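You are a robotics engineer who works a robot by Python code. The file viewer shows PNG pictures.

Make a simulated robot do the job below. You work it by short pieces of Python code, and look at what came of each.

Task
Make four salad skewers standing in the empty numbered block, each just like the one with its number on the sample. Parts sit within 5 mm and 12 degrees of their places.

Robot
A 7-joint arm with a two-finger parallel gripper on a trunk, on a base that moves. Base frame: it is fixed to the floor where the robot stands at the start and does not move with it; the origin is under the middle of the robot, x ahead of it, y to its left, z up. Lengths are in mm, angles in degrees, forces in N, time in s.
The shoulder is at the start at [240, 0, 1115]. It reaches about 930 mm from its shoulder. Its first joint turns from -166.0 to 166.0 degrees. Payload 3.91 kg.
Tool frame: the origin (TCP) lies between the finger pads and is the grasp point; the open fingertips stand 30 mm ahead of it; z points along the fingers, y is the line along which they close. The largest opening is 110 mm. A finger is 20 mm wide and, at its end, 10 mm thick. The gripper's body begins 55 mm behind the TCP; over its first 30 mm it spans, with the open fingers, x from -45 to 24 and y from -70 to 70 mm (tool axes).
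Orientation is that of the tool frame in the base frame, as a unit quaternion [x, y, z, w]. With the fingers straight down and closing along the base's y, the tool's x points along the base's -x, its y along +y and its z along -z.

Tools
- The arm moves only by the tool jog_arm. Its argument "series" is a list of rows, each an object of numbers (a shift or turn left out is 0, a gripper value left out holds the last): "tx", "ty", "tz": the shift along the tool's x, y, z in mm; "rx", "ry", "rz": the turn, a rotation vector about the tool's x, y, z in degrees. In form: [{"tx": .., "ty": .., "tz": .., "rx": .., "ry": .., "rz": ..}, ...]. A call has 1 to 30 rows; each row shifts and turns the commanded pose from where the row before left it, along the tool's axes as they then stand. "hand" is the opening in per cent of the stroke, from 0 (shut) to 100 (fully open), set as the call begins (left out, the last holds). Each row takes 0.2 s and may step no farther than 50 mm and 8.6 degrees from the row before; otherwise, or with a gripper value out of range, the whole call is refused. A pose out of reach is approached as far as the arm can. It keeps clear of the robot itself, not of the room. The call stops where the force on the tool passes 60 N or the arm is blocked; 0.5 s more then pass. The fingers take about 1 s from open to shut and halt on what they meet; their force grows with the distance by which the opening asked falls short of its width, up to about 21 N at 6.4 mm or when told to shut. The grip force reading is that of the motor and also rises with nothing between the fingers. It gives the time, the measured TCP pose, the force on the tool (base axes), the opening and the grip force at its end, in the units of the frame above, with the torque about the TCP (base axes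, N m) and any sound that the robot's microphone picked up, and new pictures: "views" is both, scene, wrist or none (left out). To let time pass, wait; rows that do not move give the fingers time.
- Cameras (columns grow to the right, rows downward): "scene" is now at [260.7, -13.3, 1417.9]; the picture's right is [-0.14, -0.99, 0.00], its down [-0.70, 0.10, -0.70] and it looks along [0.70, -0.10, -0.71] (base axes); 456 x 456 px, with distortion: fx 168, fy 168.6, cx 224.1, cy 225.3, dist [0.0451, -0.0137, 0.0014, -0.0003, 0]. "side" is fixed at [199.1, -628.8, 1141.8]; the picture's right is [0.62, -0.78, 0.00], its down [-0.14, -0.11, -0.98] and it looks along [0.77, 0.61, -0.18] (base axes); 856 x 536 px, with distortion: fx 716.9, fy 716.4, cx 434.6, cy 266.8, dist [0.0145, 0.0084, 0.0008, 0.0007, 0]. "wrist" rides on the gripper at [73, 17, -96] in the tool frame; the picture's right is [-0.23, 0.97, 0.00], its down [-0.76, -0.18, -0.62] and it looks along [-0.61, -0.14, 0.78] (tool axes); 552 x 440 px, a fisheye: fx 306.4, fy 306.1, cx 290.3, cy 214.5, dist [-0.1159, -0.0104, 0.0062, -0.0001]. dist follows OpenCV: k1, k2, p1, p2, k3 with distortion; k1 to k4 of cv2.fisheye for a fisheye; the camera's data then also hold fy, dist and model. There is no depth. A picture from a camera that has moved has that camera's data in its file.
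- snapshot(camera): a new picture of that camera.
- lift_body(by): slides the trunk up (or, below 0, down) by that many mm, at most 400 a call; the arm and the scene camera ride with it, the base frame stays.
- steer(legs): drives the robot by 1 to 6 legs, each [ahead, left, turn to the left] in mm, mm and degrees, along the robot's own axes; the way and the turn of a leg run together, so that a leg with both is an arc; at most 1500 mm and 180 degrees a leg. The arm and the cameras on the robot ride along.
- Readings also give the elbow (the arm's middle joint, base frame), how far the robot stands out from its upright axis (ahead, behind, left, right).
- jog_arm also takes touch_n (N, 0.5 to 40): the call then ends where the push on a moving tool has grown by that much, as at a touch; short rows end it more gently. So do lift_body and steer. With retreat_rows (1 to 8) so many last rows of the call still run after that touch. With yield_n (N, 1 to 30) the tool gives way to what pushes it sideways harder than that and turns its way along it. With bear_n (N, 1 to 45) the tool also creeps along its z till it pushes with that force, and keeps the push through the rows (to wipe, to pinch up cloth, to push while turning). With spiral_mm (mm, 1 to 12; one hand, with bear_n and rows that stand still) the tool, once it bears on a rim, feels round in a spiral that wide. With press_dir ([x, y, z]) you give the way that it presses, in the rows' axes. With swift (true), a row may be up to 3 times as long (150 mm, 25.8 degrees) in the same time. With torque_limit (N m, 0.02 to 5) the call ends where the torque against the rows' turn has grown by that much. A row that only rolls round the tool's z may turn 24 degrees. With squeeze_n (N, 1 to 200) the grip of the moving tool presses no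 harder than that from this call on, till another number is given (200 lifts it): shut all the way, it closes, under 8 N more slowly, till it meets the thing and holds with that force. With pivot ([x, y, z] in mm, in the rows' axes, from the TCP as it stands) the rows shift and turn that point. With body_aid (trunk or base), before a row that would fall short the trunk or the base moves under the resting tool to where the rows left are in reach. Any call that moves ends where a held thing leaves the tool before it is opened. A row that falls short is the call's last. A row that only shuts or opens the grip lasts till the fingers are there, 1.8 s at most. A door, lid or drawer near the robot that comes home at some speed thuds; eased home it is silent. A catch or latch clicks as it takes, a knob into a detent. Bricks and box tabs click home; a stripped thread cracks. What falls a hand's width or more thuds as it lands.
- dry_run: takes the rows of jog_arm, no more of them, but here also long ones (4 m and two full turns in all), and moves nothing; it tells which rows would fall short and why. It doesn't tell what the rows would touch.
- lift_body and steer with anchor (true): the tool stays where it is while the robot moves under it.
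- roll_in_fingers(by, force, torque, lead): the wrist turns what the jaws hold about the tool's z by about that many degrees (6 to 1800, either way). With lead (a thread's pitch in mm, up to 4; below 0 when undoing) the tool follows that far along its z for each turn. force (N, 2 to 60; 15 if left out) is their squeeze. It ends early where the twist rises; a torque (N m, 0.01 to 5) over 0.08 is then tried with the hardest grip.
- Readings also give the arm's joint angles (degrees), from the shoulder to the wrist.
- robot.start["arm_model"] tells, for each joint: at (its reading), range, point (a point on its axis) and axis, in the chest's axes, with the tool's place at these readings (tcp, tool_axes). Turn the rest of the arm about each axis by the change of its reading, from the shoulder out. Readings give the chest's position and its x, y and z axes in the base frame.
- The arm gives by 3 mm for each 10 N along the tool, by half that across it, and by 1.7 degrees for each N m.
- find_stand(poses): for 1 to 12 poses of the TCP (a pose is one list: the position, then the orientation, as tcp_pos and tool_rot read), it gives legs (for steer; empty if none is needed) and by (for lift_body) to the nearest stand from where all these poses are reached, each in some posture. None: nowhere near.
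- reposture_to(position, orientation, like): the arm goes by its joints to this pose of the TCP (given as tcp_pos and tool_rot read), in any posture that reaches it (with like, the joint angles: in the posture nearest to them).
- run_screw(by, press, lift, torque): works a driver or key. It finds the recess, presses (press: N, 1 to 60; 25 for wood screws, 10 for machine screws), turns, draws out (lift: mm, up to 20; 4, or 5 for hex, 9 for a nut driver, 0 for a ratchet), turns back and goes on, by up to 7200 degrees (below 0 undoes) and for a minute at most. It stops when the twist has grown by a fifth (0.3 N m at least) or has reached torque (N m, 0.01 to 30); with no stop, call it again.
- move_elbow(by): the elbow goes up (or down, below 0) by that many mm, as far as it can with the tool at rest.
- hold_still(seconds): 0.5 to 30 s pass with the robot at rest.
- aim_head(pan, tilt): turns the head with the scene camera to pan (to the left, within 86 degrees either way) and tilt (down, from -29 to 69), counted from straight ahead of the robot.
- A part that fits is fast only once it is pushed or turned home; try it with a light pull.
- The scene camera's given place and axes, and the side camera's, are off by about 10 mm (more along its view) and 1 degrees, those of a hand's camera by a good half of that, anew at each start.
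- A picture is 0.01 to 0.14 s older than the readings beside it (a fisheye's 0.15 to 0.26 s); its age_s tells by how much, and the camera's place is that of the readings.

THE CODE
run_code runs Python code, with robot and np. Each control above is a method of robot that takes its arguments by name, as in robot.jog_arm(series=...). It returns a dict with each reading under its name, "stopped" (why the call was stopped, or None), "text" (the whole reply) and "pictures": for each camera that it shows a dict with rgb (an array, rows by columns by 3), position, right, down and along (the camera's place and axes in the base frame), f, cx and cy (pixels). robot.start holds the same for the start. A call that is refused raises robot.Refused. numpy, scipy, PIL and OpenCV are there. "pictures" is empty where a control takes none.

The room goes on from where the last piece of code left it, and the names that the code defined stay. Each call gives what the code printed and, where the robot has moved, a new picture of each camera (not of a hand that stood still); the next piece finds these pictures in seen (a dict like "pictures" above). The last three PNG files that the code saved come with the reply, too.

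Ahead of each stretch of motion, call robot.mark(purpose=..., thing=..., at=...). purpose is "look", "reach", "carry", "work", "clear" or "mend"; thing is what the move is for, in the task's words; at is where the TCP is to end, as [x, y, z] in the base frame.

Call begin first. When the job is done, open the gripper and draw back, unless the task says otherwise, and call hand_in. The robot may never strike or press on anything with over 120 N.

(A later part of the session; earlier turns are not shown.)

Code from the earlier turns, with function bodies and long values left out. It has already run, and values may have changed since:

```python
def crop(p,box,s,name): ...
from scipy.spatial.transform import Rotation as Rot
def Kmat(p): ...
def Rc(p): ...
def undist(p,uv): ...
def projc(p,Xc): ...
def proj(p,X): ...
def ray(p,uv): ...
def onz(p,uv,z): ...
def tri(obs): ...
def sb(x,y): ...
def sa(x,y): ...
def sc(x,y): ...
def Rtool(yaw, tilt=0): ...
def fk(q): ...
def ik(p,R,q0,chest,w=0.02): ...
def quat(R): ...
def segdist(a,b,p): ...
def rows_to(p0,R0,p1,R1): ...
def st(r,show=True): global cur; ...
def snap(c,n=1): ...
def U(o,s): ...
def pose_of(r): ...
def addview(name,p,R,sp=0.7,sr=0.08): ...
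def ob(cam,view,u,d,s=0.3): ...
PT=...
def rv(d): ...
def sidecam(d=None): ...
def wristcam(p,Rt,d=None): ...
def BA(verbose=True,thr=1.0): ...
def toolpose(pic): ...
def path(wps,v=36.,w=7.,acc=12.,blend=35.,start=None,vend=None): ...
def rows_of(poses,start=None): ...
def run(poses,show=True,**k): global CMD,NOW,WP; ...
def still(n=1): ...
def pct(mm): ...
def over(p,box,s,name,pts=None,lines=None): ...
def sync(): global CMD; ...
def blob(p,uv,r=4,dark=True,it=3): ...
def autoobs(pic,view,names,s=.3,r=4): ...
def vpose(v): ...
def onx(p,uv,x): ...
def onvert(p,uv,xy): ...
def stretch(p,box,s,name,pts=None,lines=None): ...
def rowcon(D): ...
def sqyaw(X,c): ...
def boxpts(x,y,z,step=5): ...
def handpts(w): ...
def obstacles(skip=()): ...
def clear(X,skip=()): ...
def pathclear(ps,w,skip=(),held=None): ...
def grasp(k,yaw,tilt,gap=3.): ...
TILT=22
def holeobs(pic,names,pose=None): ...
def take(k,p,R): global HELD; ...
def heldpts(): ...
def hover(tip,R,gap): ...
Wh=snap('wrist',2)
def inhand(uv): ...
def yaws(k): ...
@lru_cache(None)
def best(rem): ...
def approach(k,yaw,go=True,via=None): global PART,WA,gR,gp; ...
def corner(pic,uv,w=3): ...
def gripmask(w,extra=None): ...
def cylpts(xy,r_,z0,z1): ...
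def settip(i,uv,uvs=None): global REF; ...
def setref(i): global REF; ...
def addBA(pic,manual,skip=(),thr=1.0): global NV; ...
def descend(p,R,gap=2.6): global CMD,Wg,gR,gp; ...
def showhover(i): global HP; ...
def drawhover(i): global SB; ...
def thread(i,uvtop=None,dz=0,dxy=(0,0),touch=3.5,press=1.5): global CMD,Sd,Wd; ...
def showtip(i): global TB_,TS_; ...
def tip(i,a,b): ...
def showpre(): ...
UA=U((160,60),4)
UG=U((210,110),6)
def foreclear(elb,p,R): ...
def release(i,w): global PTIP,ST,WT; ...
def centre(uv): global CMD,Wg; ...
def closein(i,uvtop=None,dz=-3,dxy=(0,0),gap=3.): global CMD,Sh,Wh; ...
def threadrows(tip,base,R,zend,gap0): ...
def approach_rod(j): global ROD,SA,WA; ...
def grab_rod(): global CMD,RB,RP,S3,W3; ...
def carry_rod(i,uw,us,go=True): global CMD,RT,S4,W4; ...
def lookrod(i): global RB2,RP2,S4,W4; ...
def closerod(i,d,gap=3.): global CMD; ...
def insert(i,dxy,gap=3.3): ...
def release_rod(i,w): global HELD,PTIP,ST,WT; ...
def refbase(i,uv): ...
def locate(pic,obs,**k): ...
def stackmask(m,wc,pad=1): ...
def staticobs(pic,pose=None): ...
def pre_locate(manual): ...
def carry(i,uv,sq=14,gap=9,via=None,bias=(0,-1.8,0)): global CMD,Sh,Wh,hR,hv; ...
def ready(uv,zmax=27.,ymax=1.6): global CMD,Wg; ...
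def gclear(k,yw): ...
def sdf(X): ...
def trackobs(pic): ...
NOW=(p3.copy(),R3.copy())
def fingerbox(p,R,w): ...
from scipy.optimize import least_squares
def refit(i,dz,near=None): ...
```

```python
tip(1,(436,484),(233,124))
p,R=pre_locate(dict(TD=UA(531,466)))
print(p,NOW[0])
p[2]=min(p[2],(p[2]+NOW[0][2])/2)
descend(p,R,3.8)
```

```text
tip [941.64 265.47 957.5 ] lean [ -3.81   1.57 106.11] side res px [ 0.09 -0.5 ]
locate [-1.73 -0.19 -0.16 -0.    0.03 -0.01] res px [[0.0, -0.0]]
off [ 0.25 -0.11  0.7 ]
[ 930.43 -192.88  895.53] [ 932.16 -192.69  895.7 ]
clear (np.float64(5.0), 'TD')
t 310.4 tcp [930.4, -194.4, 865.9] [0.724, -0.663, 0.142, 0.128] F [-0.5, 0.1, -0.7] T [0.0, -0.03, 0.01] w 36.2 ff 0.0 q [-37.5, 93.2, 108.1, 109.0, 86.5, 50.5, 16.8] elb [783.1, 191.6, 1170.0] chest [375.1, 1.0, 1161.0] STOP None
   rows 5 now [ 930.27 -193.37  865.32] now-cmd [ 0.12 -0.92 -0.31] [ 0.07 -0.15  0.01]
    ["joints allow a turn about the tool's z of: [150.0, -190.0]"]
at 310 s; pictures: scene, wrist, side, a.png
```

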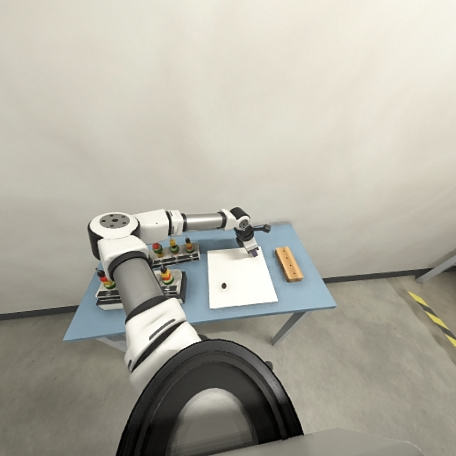

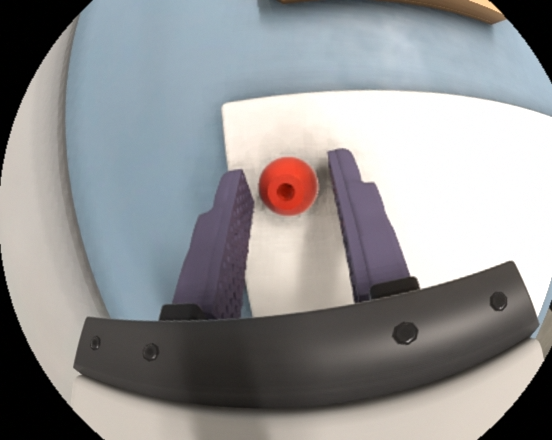

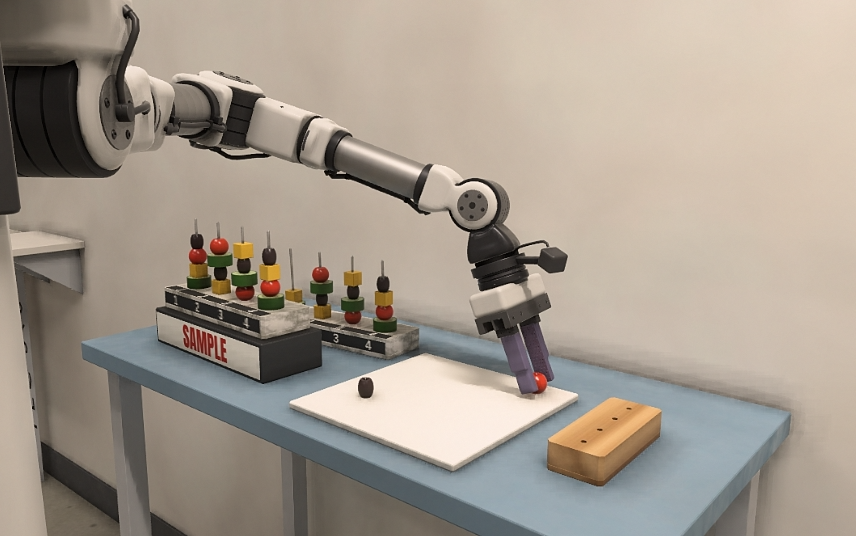

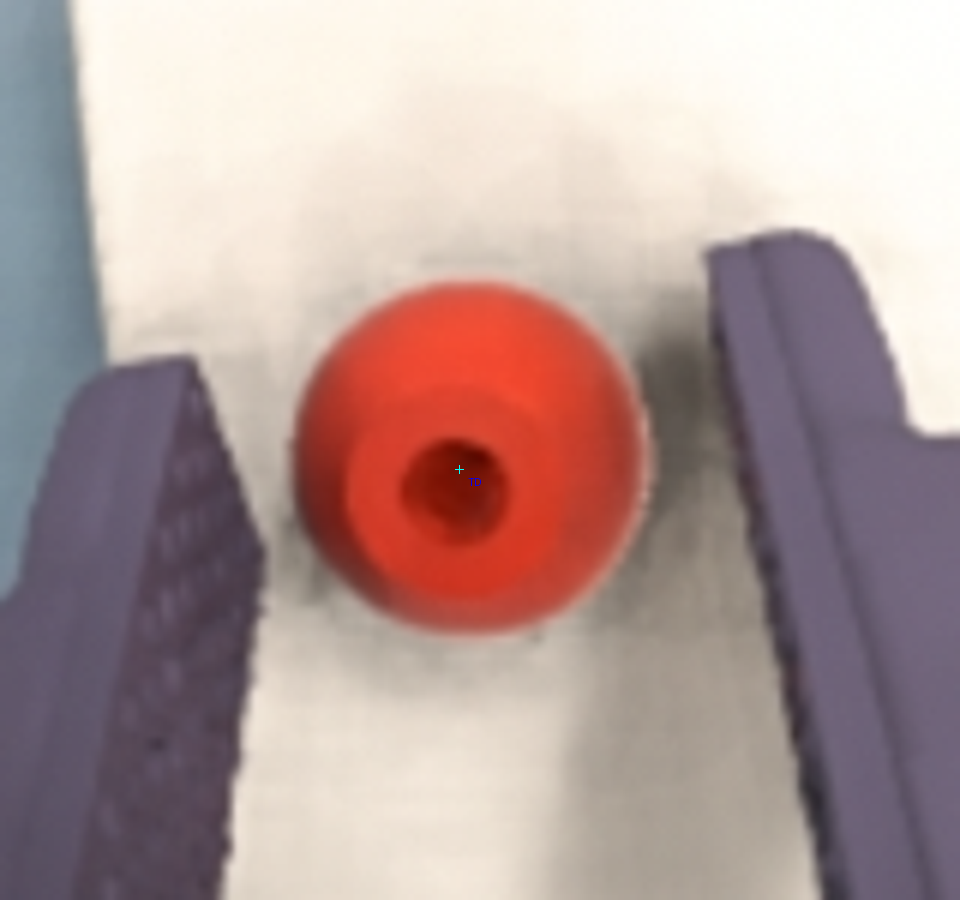

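```python
carry(1,ready(UG(456,491)),bias=(-0.3,-1.2,0))
```

```text
locate [-0.53 -0.41 -0.15 -0.    0.   -0.  ] res px [[0.0, -0.0]]
centre in tool [-1.   -0.46 24.94]
locate [-0.53 -0.41 -0.15 -0.    0.   -0.  ] res px [[0.0, -0.0]]
grasp off [-0.41 -1.33 -0.45]
top in tool [ 3.26 -0.49 14.37] axis [ 0.37 -0.   -0.93]
18 clear [(82, 'rack'), (82, 'rack'), (83, 'rack'), (91, 'rack'), (111, 'wall'), (109, 'wall'), (93, 'rod4'), (75, 'rod4'), (72, 'rod4'), (40, 'rod4'), (22, 'rod4'), (22, 'rod4'), (22, 'rod3'), (22, 'rod3'), (22, 'rod2'), (22, 'rod1'), (15, 'rod1'), (9, 'rod1')] every row is in reach
t 315.0 tcp [941.7, 272.3, 1001.9] [0.724, -0.662, 0.141, 0.132] F [-1.0, 0.5, -0.2] T [0.02, 0.01, 0.0] w 24.6 ff 12.4 q [-79.6, 95.6, 91.6, 84.8, 62.2, 85.5, 80.9] elb [572.1, 345.9, 1194.5] chest [375.5, 1.1, 1160.7] STOP None
   rows 19 now [ 941.56  273.25 1000.76] now-cmd [ 0.92  0.58 -1.14] [-0.22  0.23  0.09]
    ["joints allow a turn about the tool's z of: [90.0, -210.0]"]
no marks
tracked 209 of 255 med 0.31 tip-bot by holes [-0.5   0.76 -8.39] by tracking [  0.2   -0.92 -14.27] rot [-0.35  0.51  0.04]
at 315 s; pictures: scene, wrist, side, a.png, b.png
```

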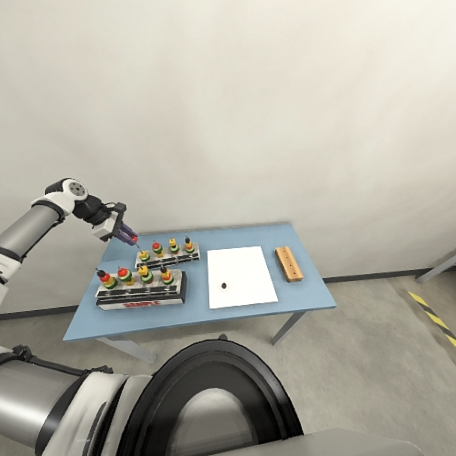

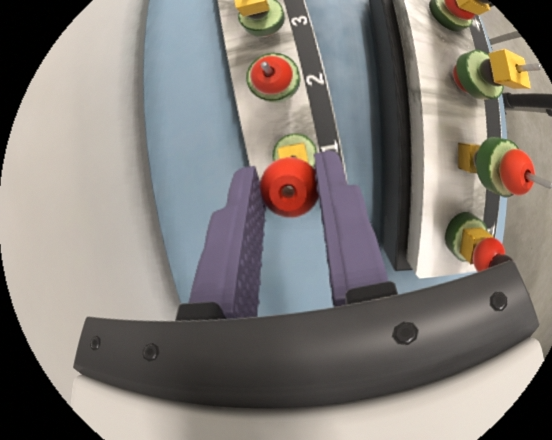

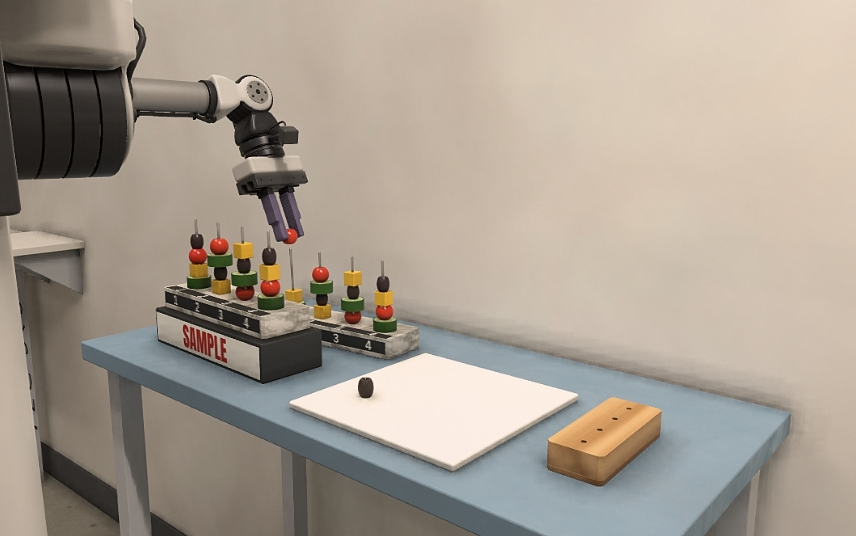

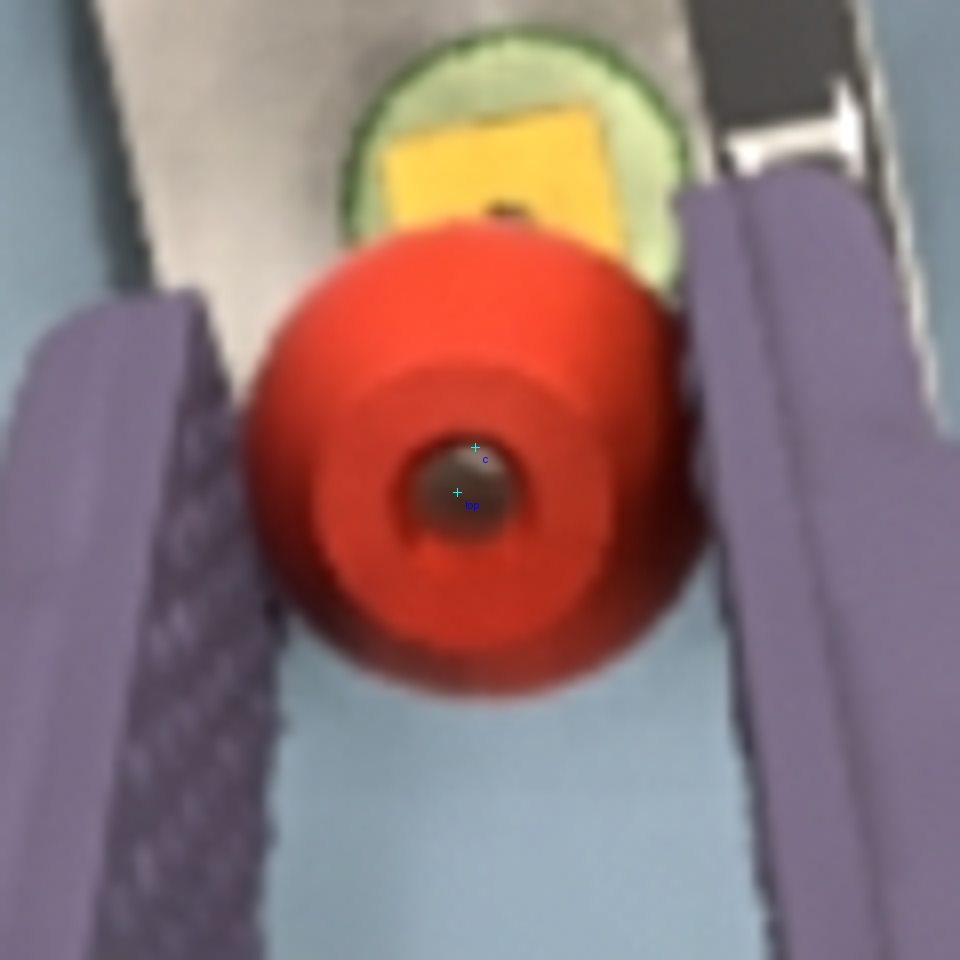

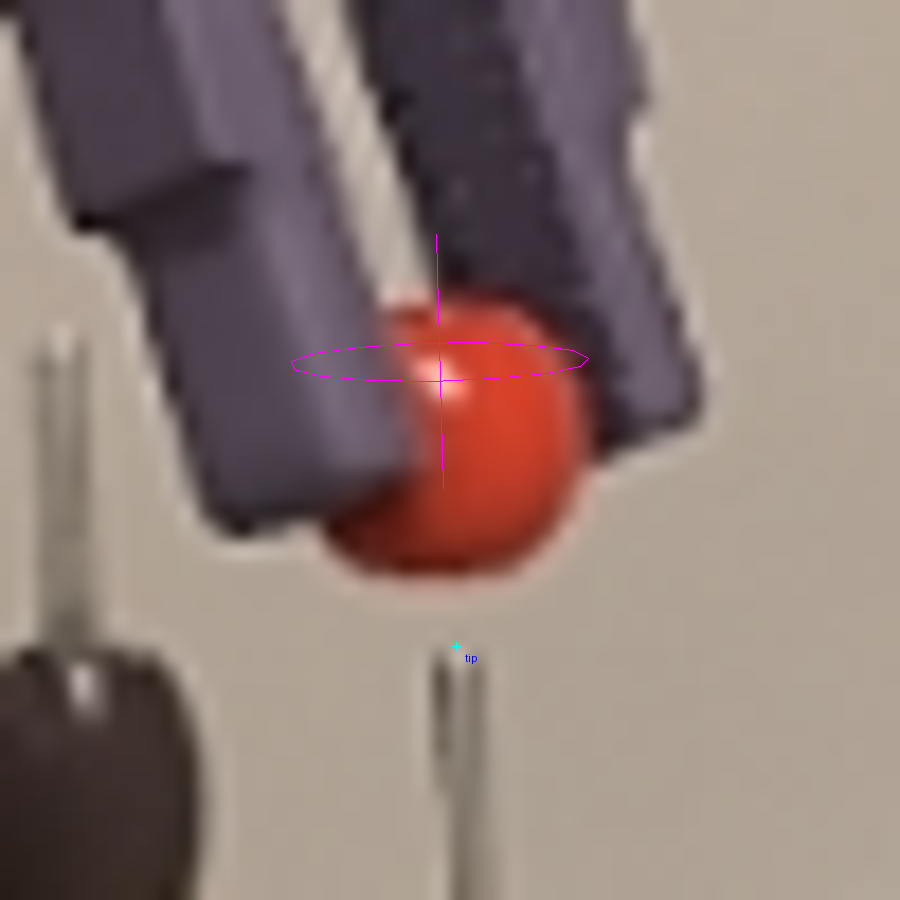

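```python
thread(1,(463,506),dz=-6.6,dxy=(.5,.85))
```

```text
top in tool [ 2.6   0.12 14.1 ] was [ 3.26 -0.03 14.37]
tip-bot [-0.08 -2.48 -7.17]
16 (np.float64(34.0), 'on2')
t 319.5 tcp [944.9, 268.4, 923.9] [0.724, -0.663, 0.143, 0.126] F [0.0, -0.3, 1.2] T [-0.01, 0.02, -0.01] w 24.6 ff 11.9 q [-79.2, 89.8, 96.6, 85.3, 67.8, 79.4, 82.1] elb [575.5, 348.4, 1159.1] chest [375.3, 1.1, 1160.8] STOP None
   rows 16 now [942.8  269.27 923.98] now-cmd [-0.71 -3.38  2.58] [ 0.08 -0.34  0.11]
    ["joints allow a turn about the tool's z of: [90.0, -280.0]"]
bottom z by reading 889.0694208612573 stack top 888.0
at 319 s; pictures: scene, wrist, side, a.png, b.png
```

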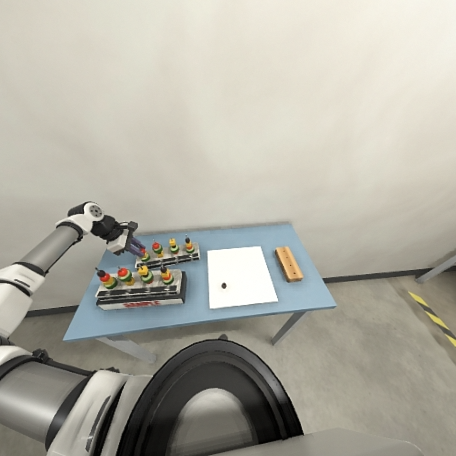

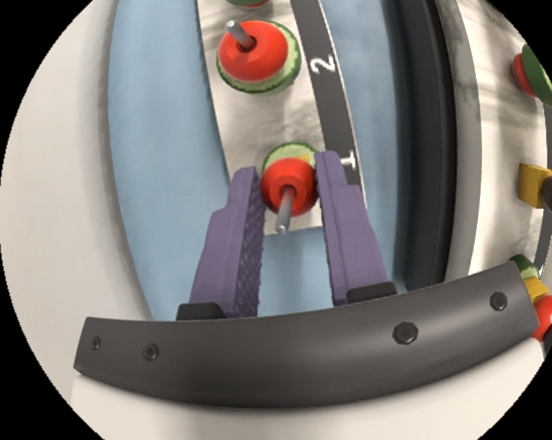

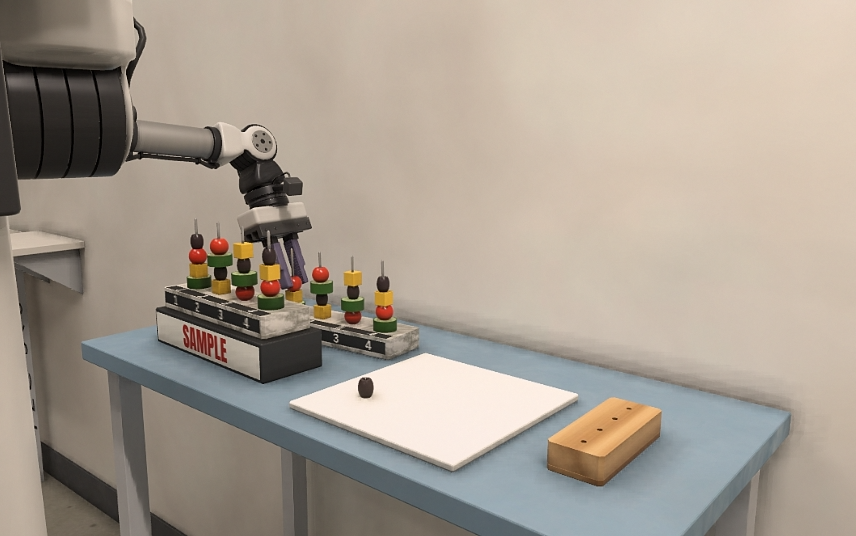

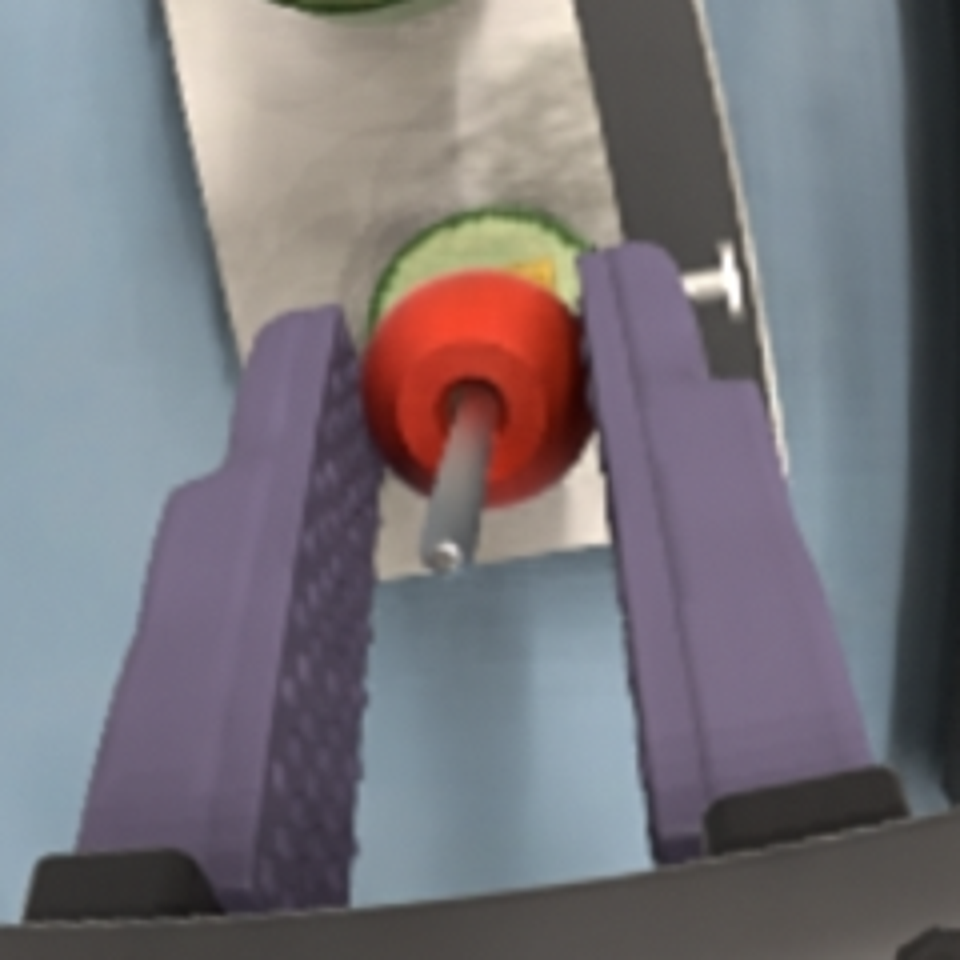

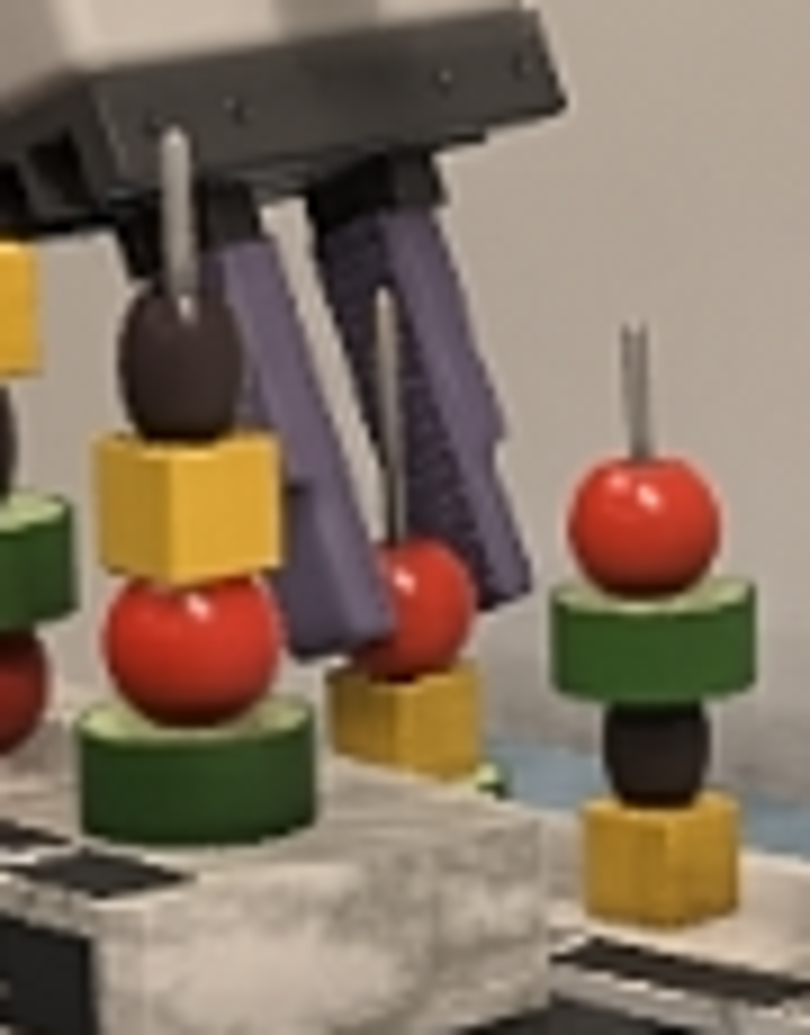

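```python
g_,R_,_=grasp('OA',95,TILT); print(foreclear([600,335,1150],g_,R_), foreclear([621,330,1148],*grasp('OB',95,TILT)[:2]))
release(1,36)
print(robot.dry_run(series=rows_of([(g_+[0,0,30],R_),(g_-[0,0,3],R_)]))['text'])
approach('OA',95); showpre(); print(foreclear(cur['elbow'],*NOW))
```

```text
97.59752799646343 69.57528183082528
t 321.8 tcp [942.9, 268.1, 1003.1] [0.724, -0.663, 0.143, 0.126] F [-0.9, 0.4, 0.2] T [0.03, 0.02, -0.02] w 35.4 ff 0.1 q [-79.7, 95.4, 91.6, 85.8, 62.9, 84.4, 80.4] elb [573.7, 346.5, 1196.2] chest [375.5, -0.7, 1163.8] STOP None
   rows 7 now [ 942.08  270.85 1001.45] now-cmd [-1.43 -1.8  -0.11] [ 0.22 -0.33  0.11]
    ["joints allow a turn about the tool's z of: [90.0, -200.0]"]
no marks
ref-cmd [-1.43 -1.8  -0.11]
every row is in reach
15 clear [(15, 'rod1'), (24, 'rod1'), (18, 'rod2'), (15, 'rod2'), (16, 'rod3'), (21, 'rod3'), (16, 'rod4'), (27, 'rod4'), (45, 'rod4'), (45, 'rod4'), (47, 'rod4'), (52, 'OA'), (34, 'OA'), (18, 'OA'), (13, 'OA')] every row is in reach
t 325.1 tcp [784.8, -44.5, 891.4] [0.724, -0.663, 0.143, 0.126] F [0.5, -0.3, 0.4] T [0.04, 0.02, -0.03] w 29.0 ff 0.0 q [-72.9, 97.7, 108.1, 139.8, 91.0, 51.6, 21.8] elb [612.5, 335.0, 1197.0] chest [373.2, 0.4, 1157.8] STOP None
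   rows 15 now [784.86 -41.91 892.19] now-cmd [-1.27 -1.   -1.84] [ 0.09 -0.37  0.12]
    ["joints allow a turn about the tool's z of: [150.0, -190.0]"]
119.67752340009297
at 325 s; pictures: scene, wrist, side, b.png, c.png, a.png
```

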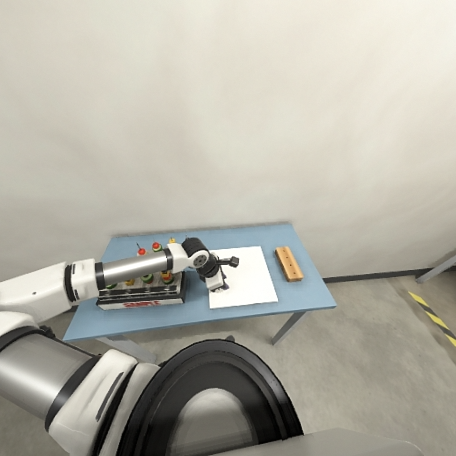

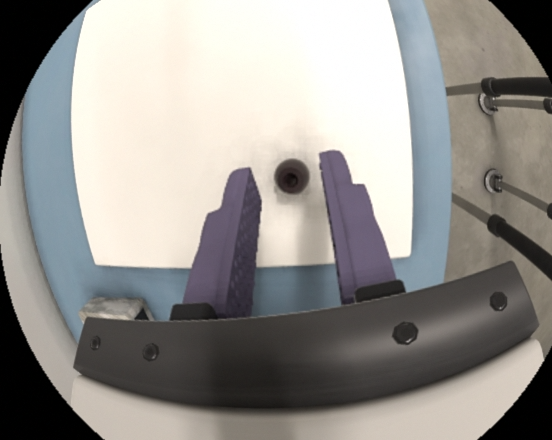

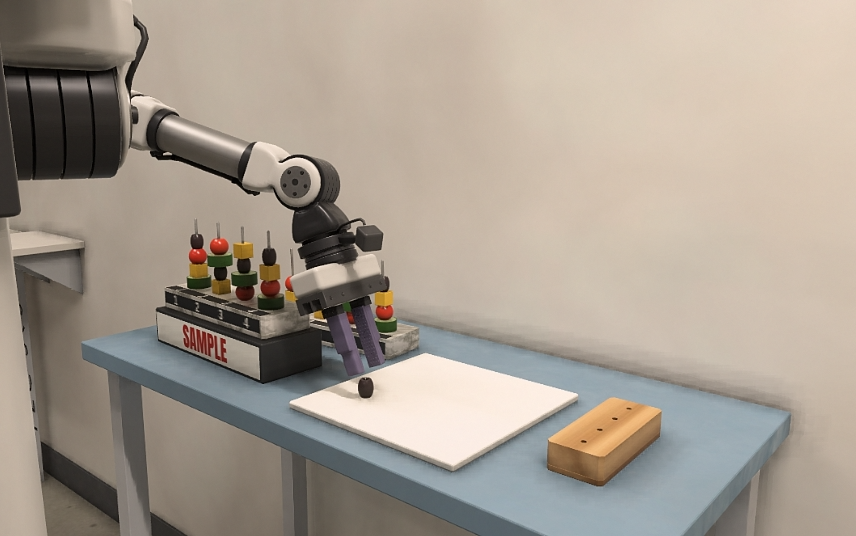

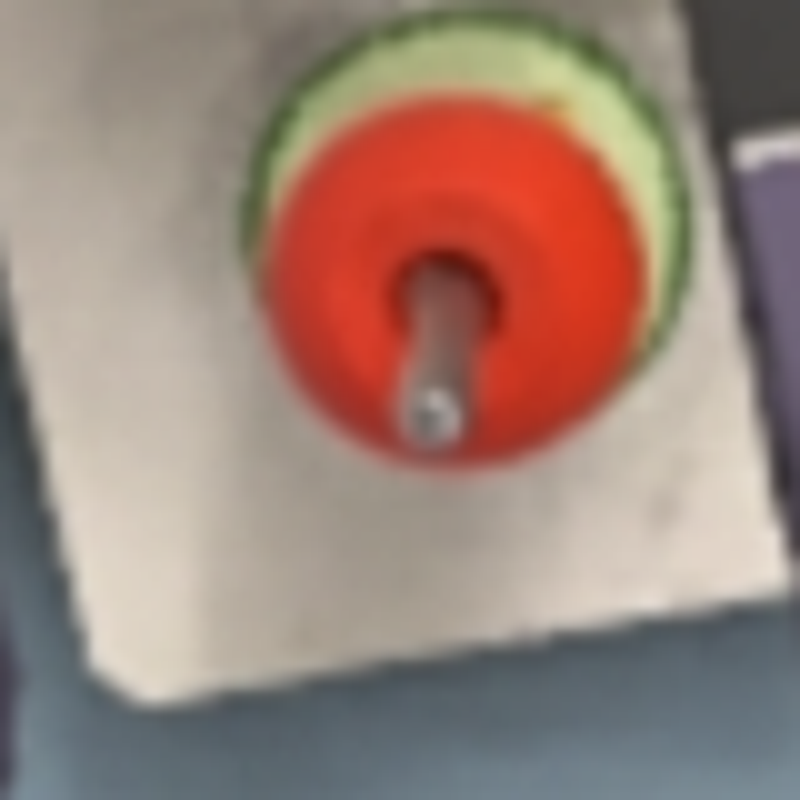

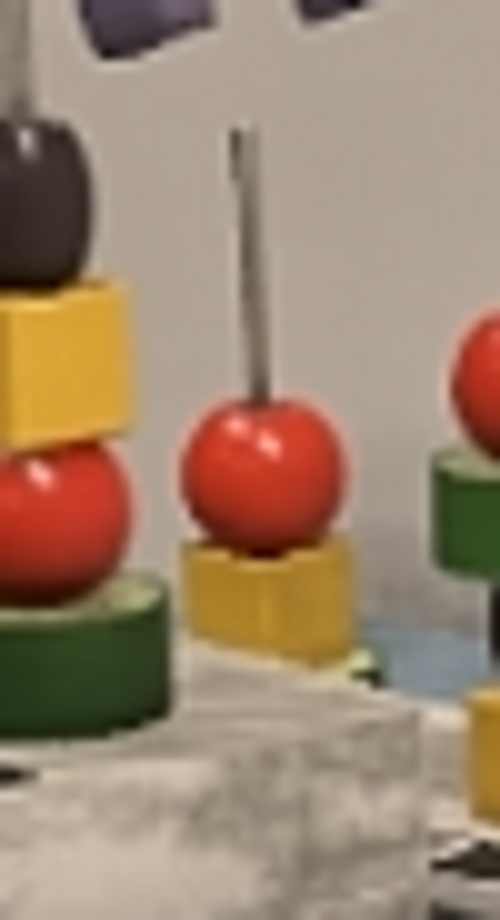

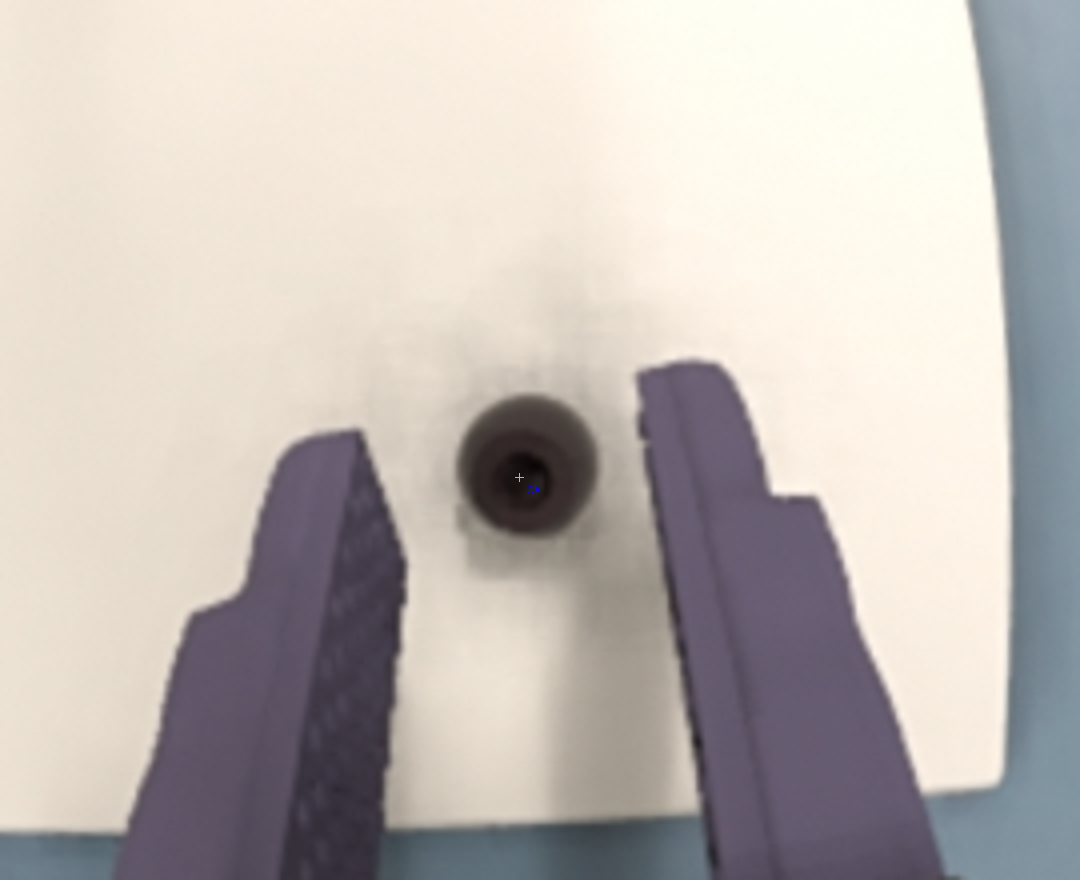

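```python
tip(1,(432,417),(244,129))
p,R=pre_locate(dict(OA=UA(523,479)))
print(p,NOW[0],cur['tcp_pos'] if 'tcp_pos' in cur else None)
p[2]=min(p[2],NOW[0][2])-0.4
descend(p,R,3.4)
```

```text
tip [941.17 262.21 957.5 ] lean [ -4.28  -1.69 106.11] side res px [ 0.09 -0.75]
locate [ 0.42 -0.23  0.   -0.01 -0.01  0.  ] res px [[-0.0, -0.0]]
off [-0.86 -1.23 -1.83]
[785.28 -42.14 892.19] [784.86 -41.91 892.19] [784.8, -44.5, 891.4]
clear (np.float64(5.1), 'OA')
t 326.4 tcp [787.1, -41.9, 864.6] [0.722, -0.665, 0.141, 0.129] F [0.3, -0.2, -0.4] T [-0.02, -0.01, 0.0] w 29.0 ff 0.1 q [-71.6, 95.4, 112.4, 137.8, 94.7, 50.3, 22.3] elb [620.6, 331.4, 1180.9] chest [373.2, 0.4, 1157.8] STOP None
   rows 5 now [787.59 -42.27 865.4 ] now-cmd [ 1.47 -1.52  0.97] [ 0.05 -0.1  -0.21]
    ["joints allow a turn about the tool's z of: [150.0, -200.0]"]
at 326 s; pictures: scene, wrist, side, a.png
```

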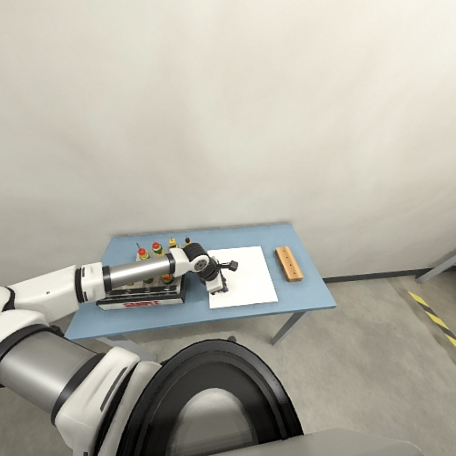

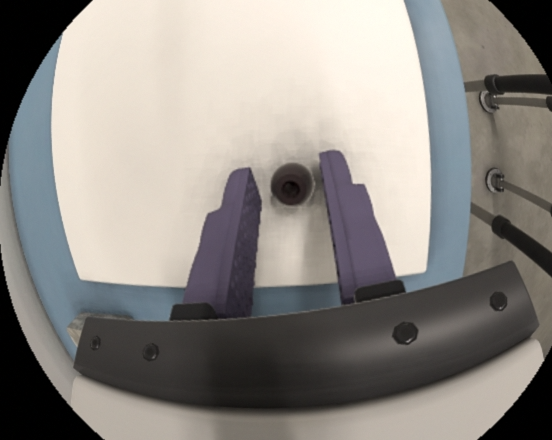

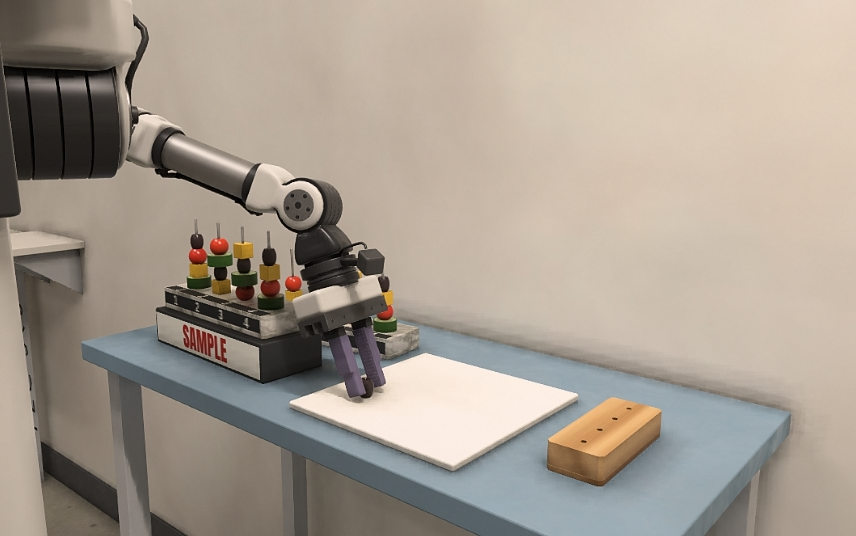

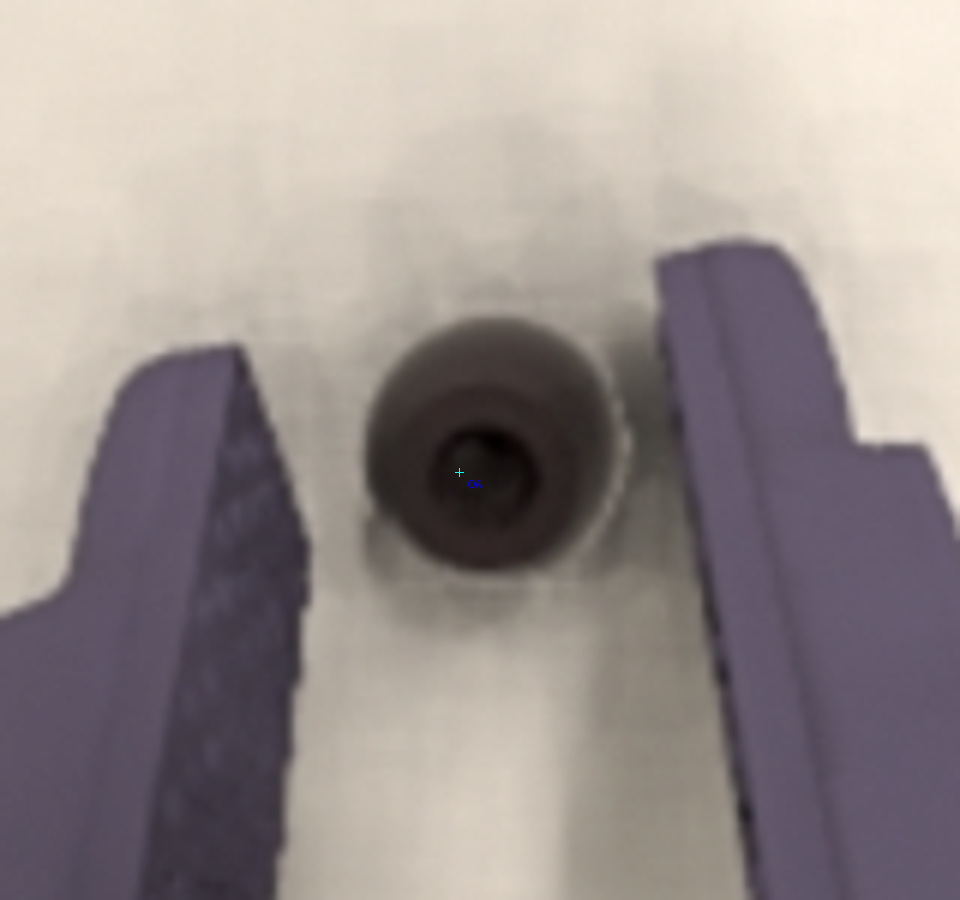

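```python
carry(1,ready(UG(483,478),ymax=1.3),bias=(-0.5,-0.6,0))
```

```text
locate [-0.08  0.72  0.14  0.    0.   -0.  ] res px [[0.0, 0.0]]
centre in tool [-1.24  1.33 26.21]
t 327.0 tcp [786.5, -41.7, 863.2] [0.723, -0.664, 0.141, 0.129] F [0.5, 0.0, 0.2] T [0.02, -0.03, 0.02] w 29.0 ff 0.1 q [-71.7, 95.4, 112.6, 138.0, 95.1, 50.2, 22.1] elb [618.7, 332.6, 1180.4] chest [373.3, 0.4, 1157.8] STOP None
   rows 2 now [786.33 -41.85 864.25] now-cmd [ 0.15 -0.19 -0.17] [-0.09 -0.02 -0.02]
    ["joints allow a turn about the tool's z of: [150.0, -200.0]"]
moved px [-4.76  2.67]
locate [-0.72 -0.27 -0.14 -0.    0.   -0.  ] res px [[0.0, -0.0]]
grasp off [-0.51 -1.37 -0.31]
top in tool [ 3.11 -0.63 14.26] axis [ 0.38 -0.   -0.93]
16 clear [(61, 'sam4'), (64, 'sam4'), (66, 'sam4'), (72, 'sam4'), (81, 'sam4'), (66, 'rod4'), (62, 'rod4'), (55, 'rod4'), (29, 'rod4'), (22, 'rod4'), (22, 'rod3'), (22, 'rod3'), (22, 'rod2'), (22, 'rod1'), (16, 'rod1'), (9, 'rod1')] every row is in reach
t 331.5 tcp [942.5, 269.2, 1002.1] [0.726, -0.661, 0.141, 0.129] F [0.4, 0.3, 0.4] T [-0.01, -0.06, -0.02] w 18.1 ff 11.8 q [-79.6, 96.0, 91.8, 85.3, 62.0, 84.9, 80.5] elb [573.2, 346.9, 1197.0] chest [374.7, 0.0, 1160.2] STOP None
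   rows 17 now [ 942.71  272.37 1002.01] now-cmd [2.73 2.58 0.35] [-0.03  0.08  0.16]
    ["joints allow a turn about the tool's z of: [90.0, -200.0]"]
no marks
tracked 219 of 249 med 0.32 tip-bot by holes [-2.21 -1.96 -9.86] by tracking [ -0.34  -2.43 -11.26] rot [0.03 0.24 0.1 ]
at 331 s; pictures: scene, wrist, side, a.png, b.png
```

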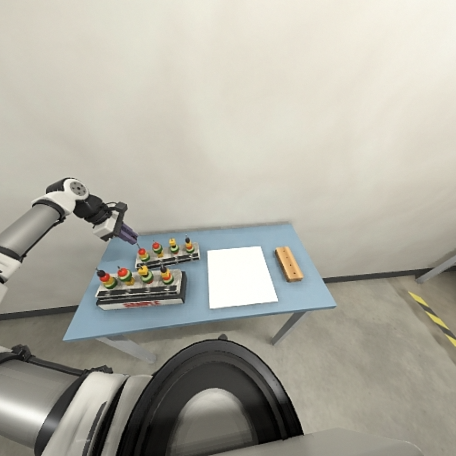

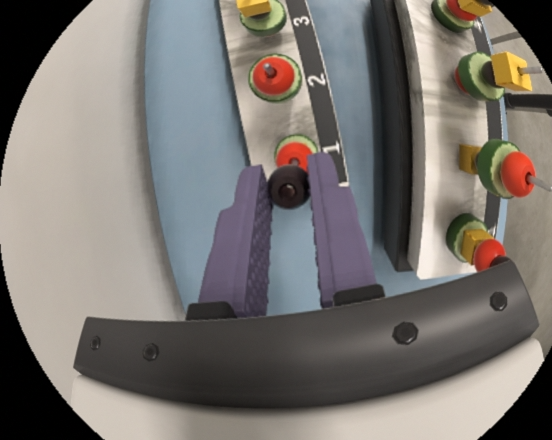

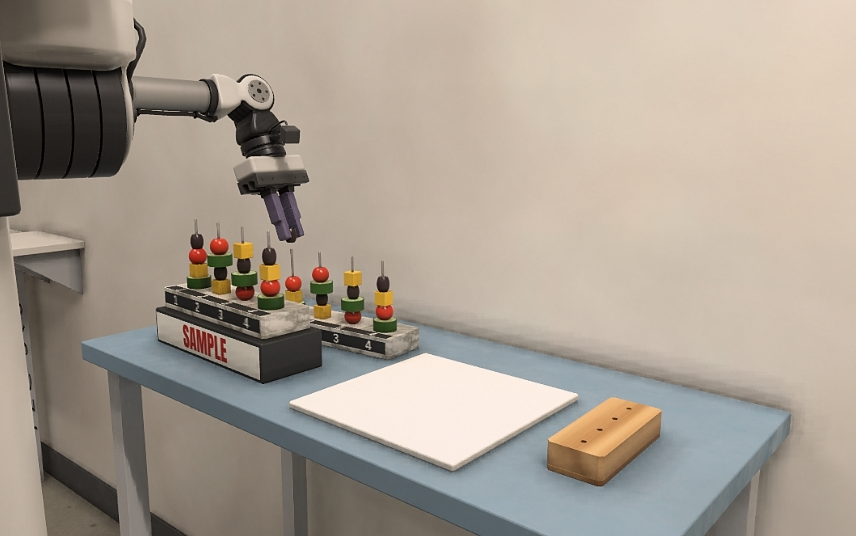

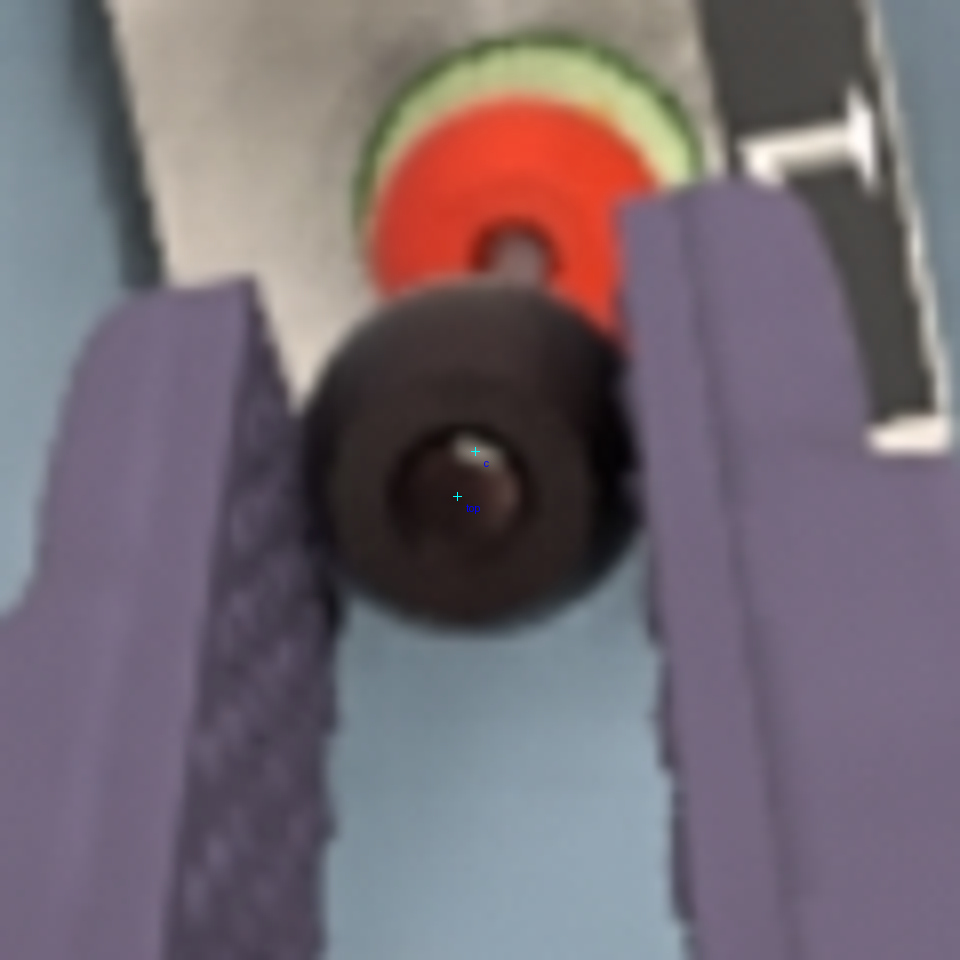

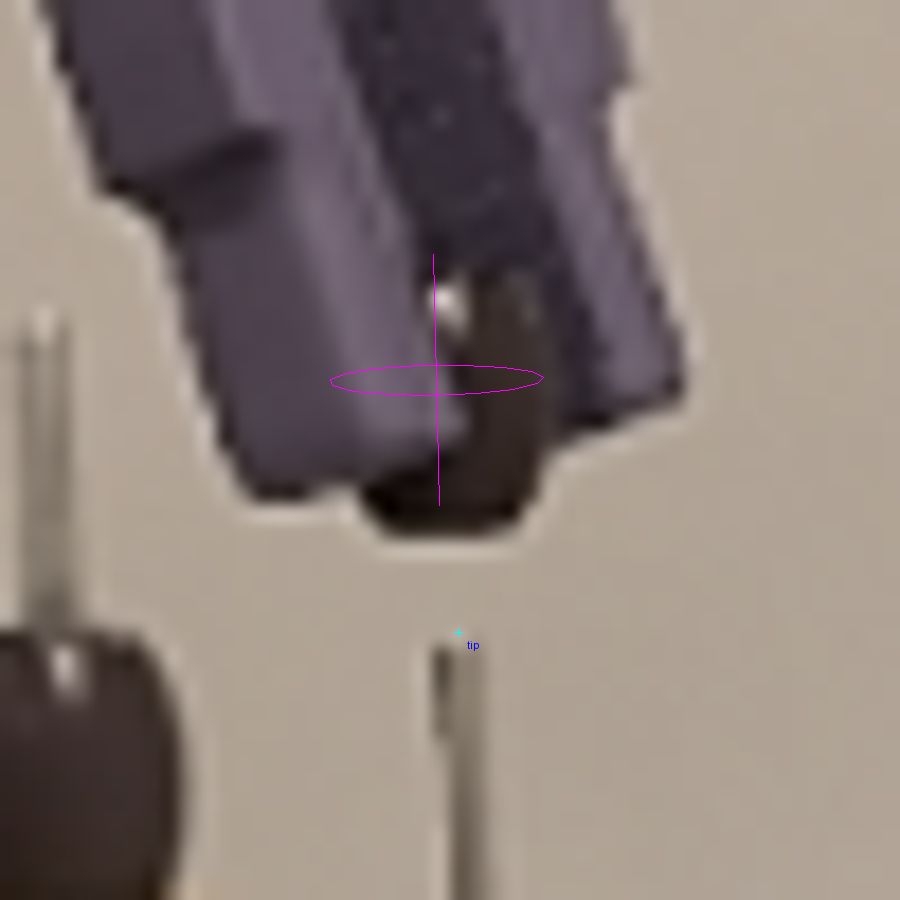

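```python
thread(1,(459,495),dz=-1.5,dxy=(.5,-.25))
```

```text
top in tool [ 3.17  0.05 14.28] was [ 3.11 -0.02 14.26]
tip-bot [-0.78 -2.12 -9.26]
14 (np.float64(33.4), 'on2')
t 335.2 tcp [942.9, 268.8, 945.4] [0.726, -0.661, 0.142, 0.129] F [0.4, 0.3, 1.6] T [0.01, -0.04, -0.02] w 18.1 ff 11.9 q [-79.5, 91.7, 95.5, 85.8, 65.9, 80.8, 81.6] elb [574.6, 348.0, 1165.5] chest [374.6, 0.0, 1160.2] STOP None
   rows 14 now [941.77 269.79 944.59] now-cmd [-0.59 -1.81  0.63] [-0.13 -0.07  0.25]
    ["joints allow a turn about the tool's z of: [90.0, -280.0]"]
bottom z by reading 909.9528866106837 stack top 910.8
at 335 s; pictures: scene, wrist, side, a.png, b.png
```

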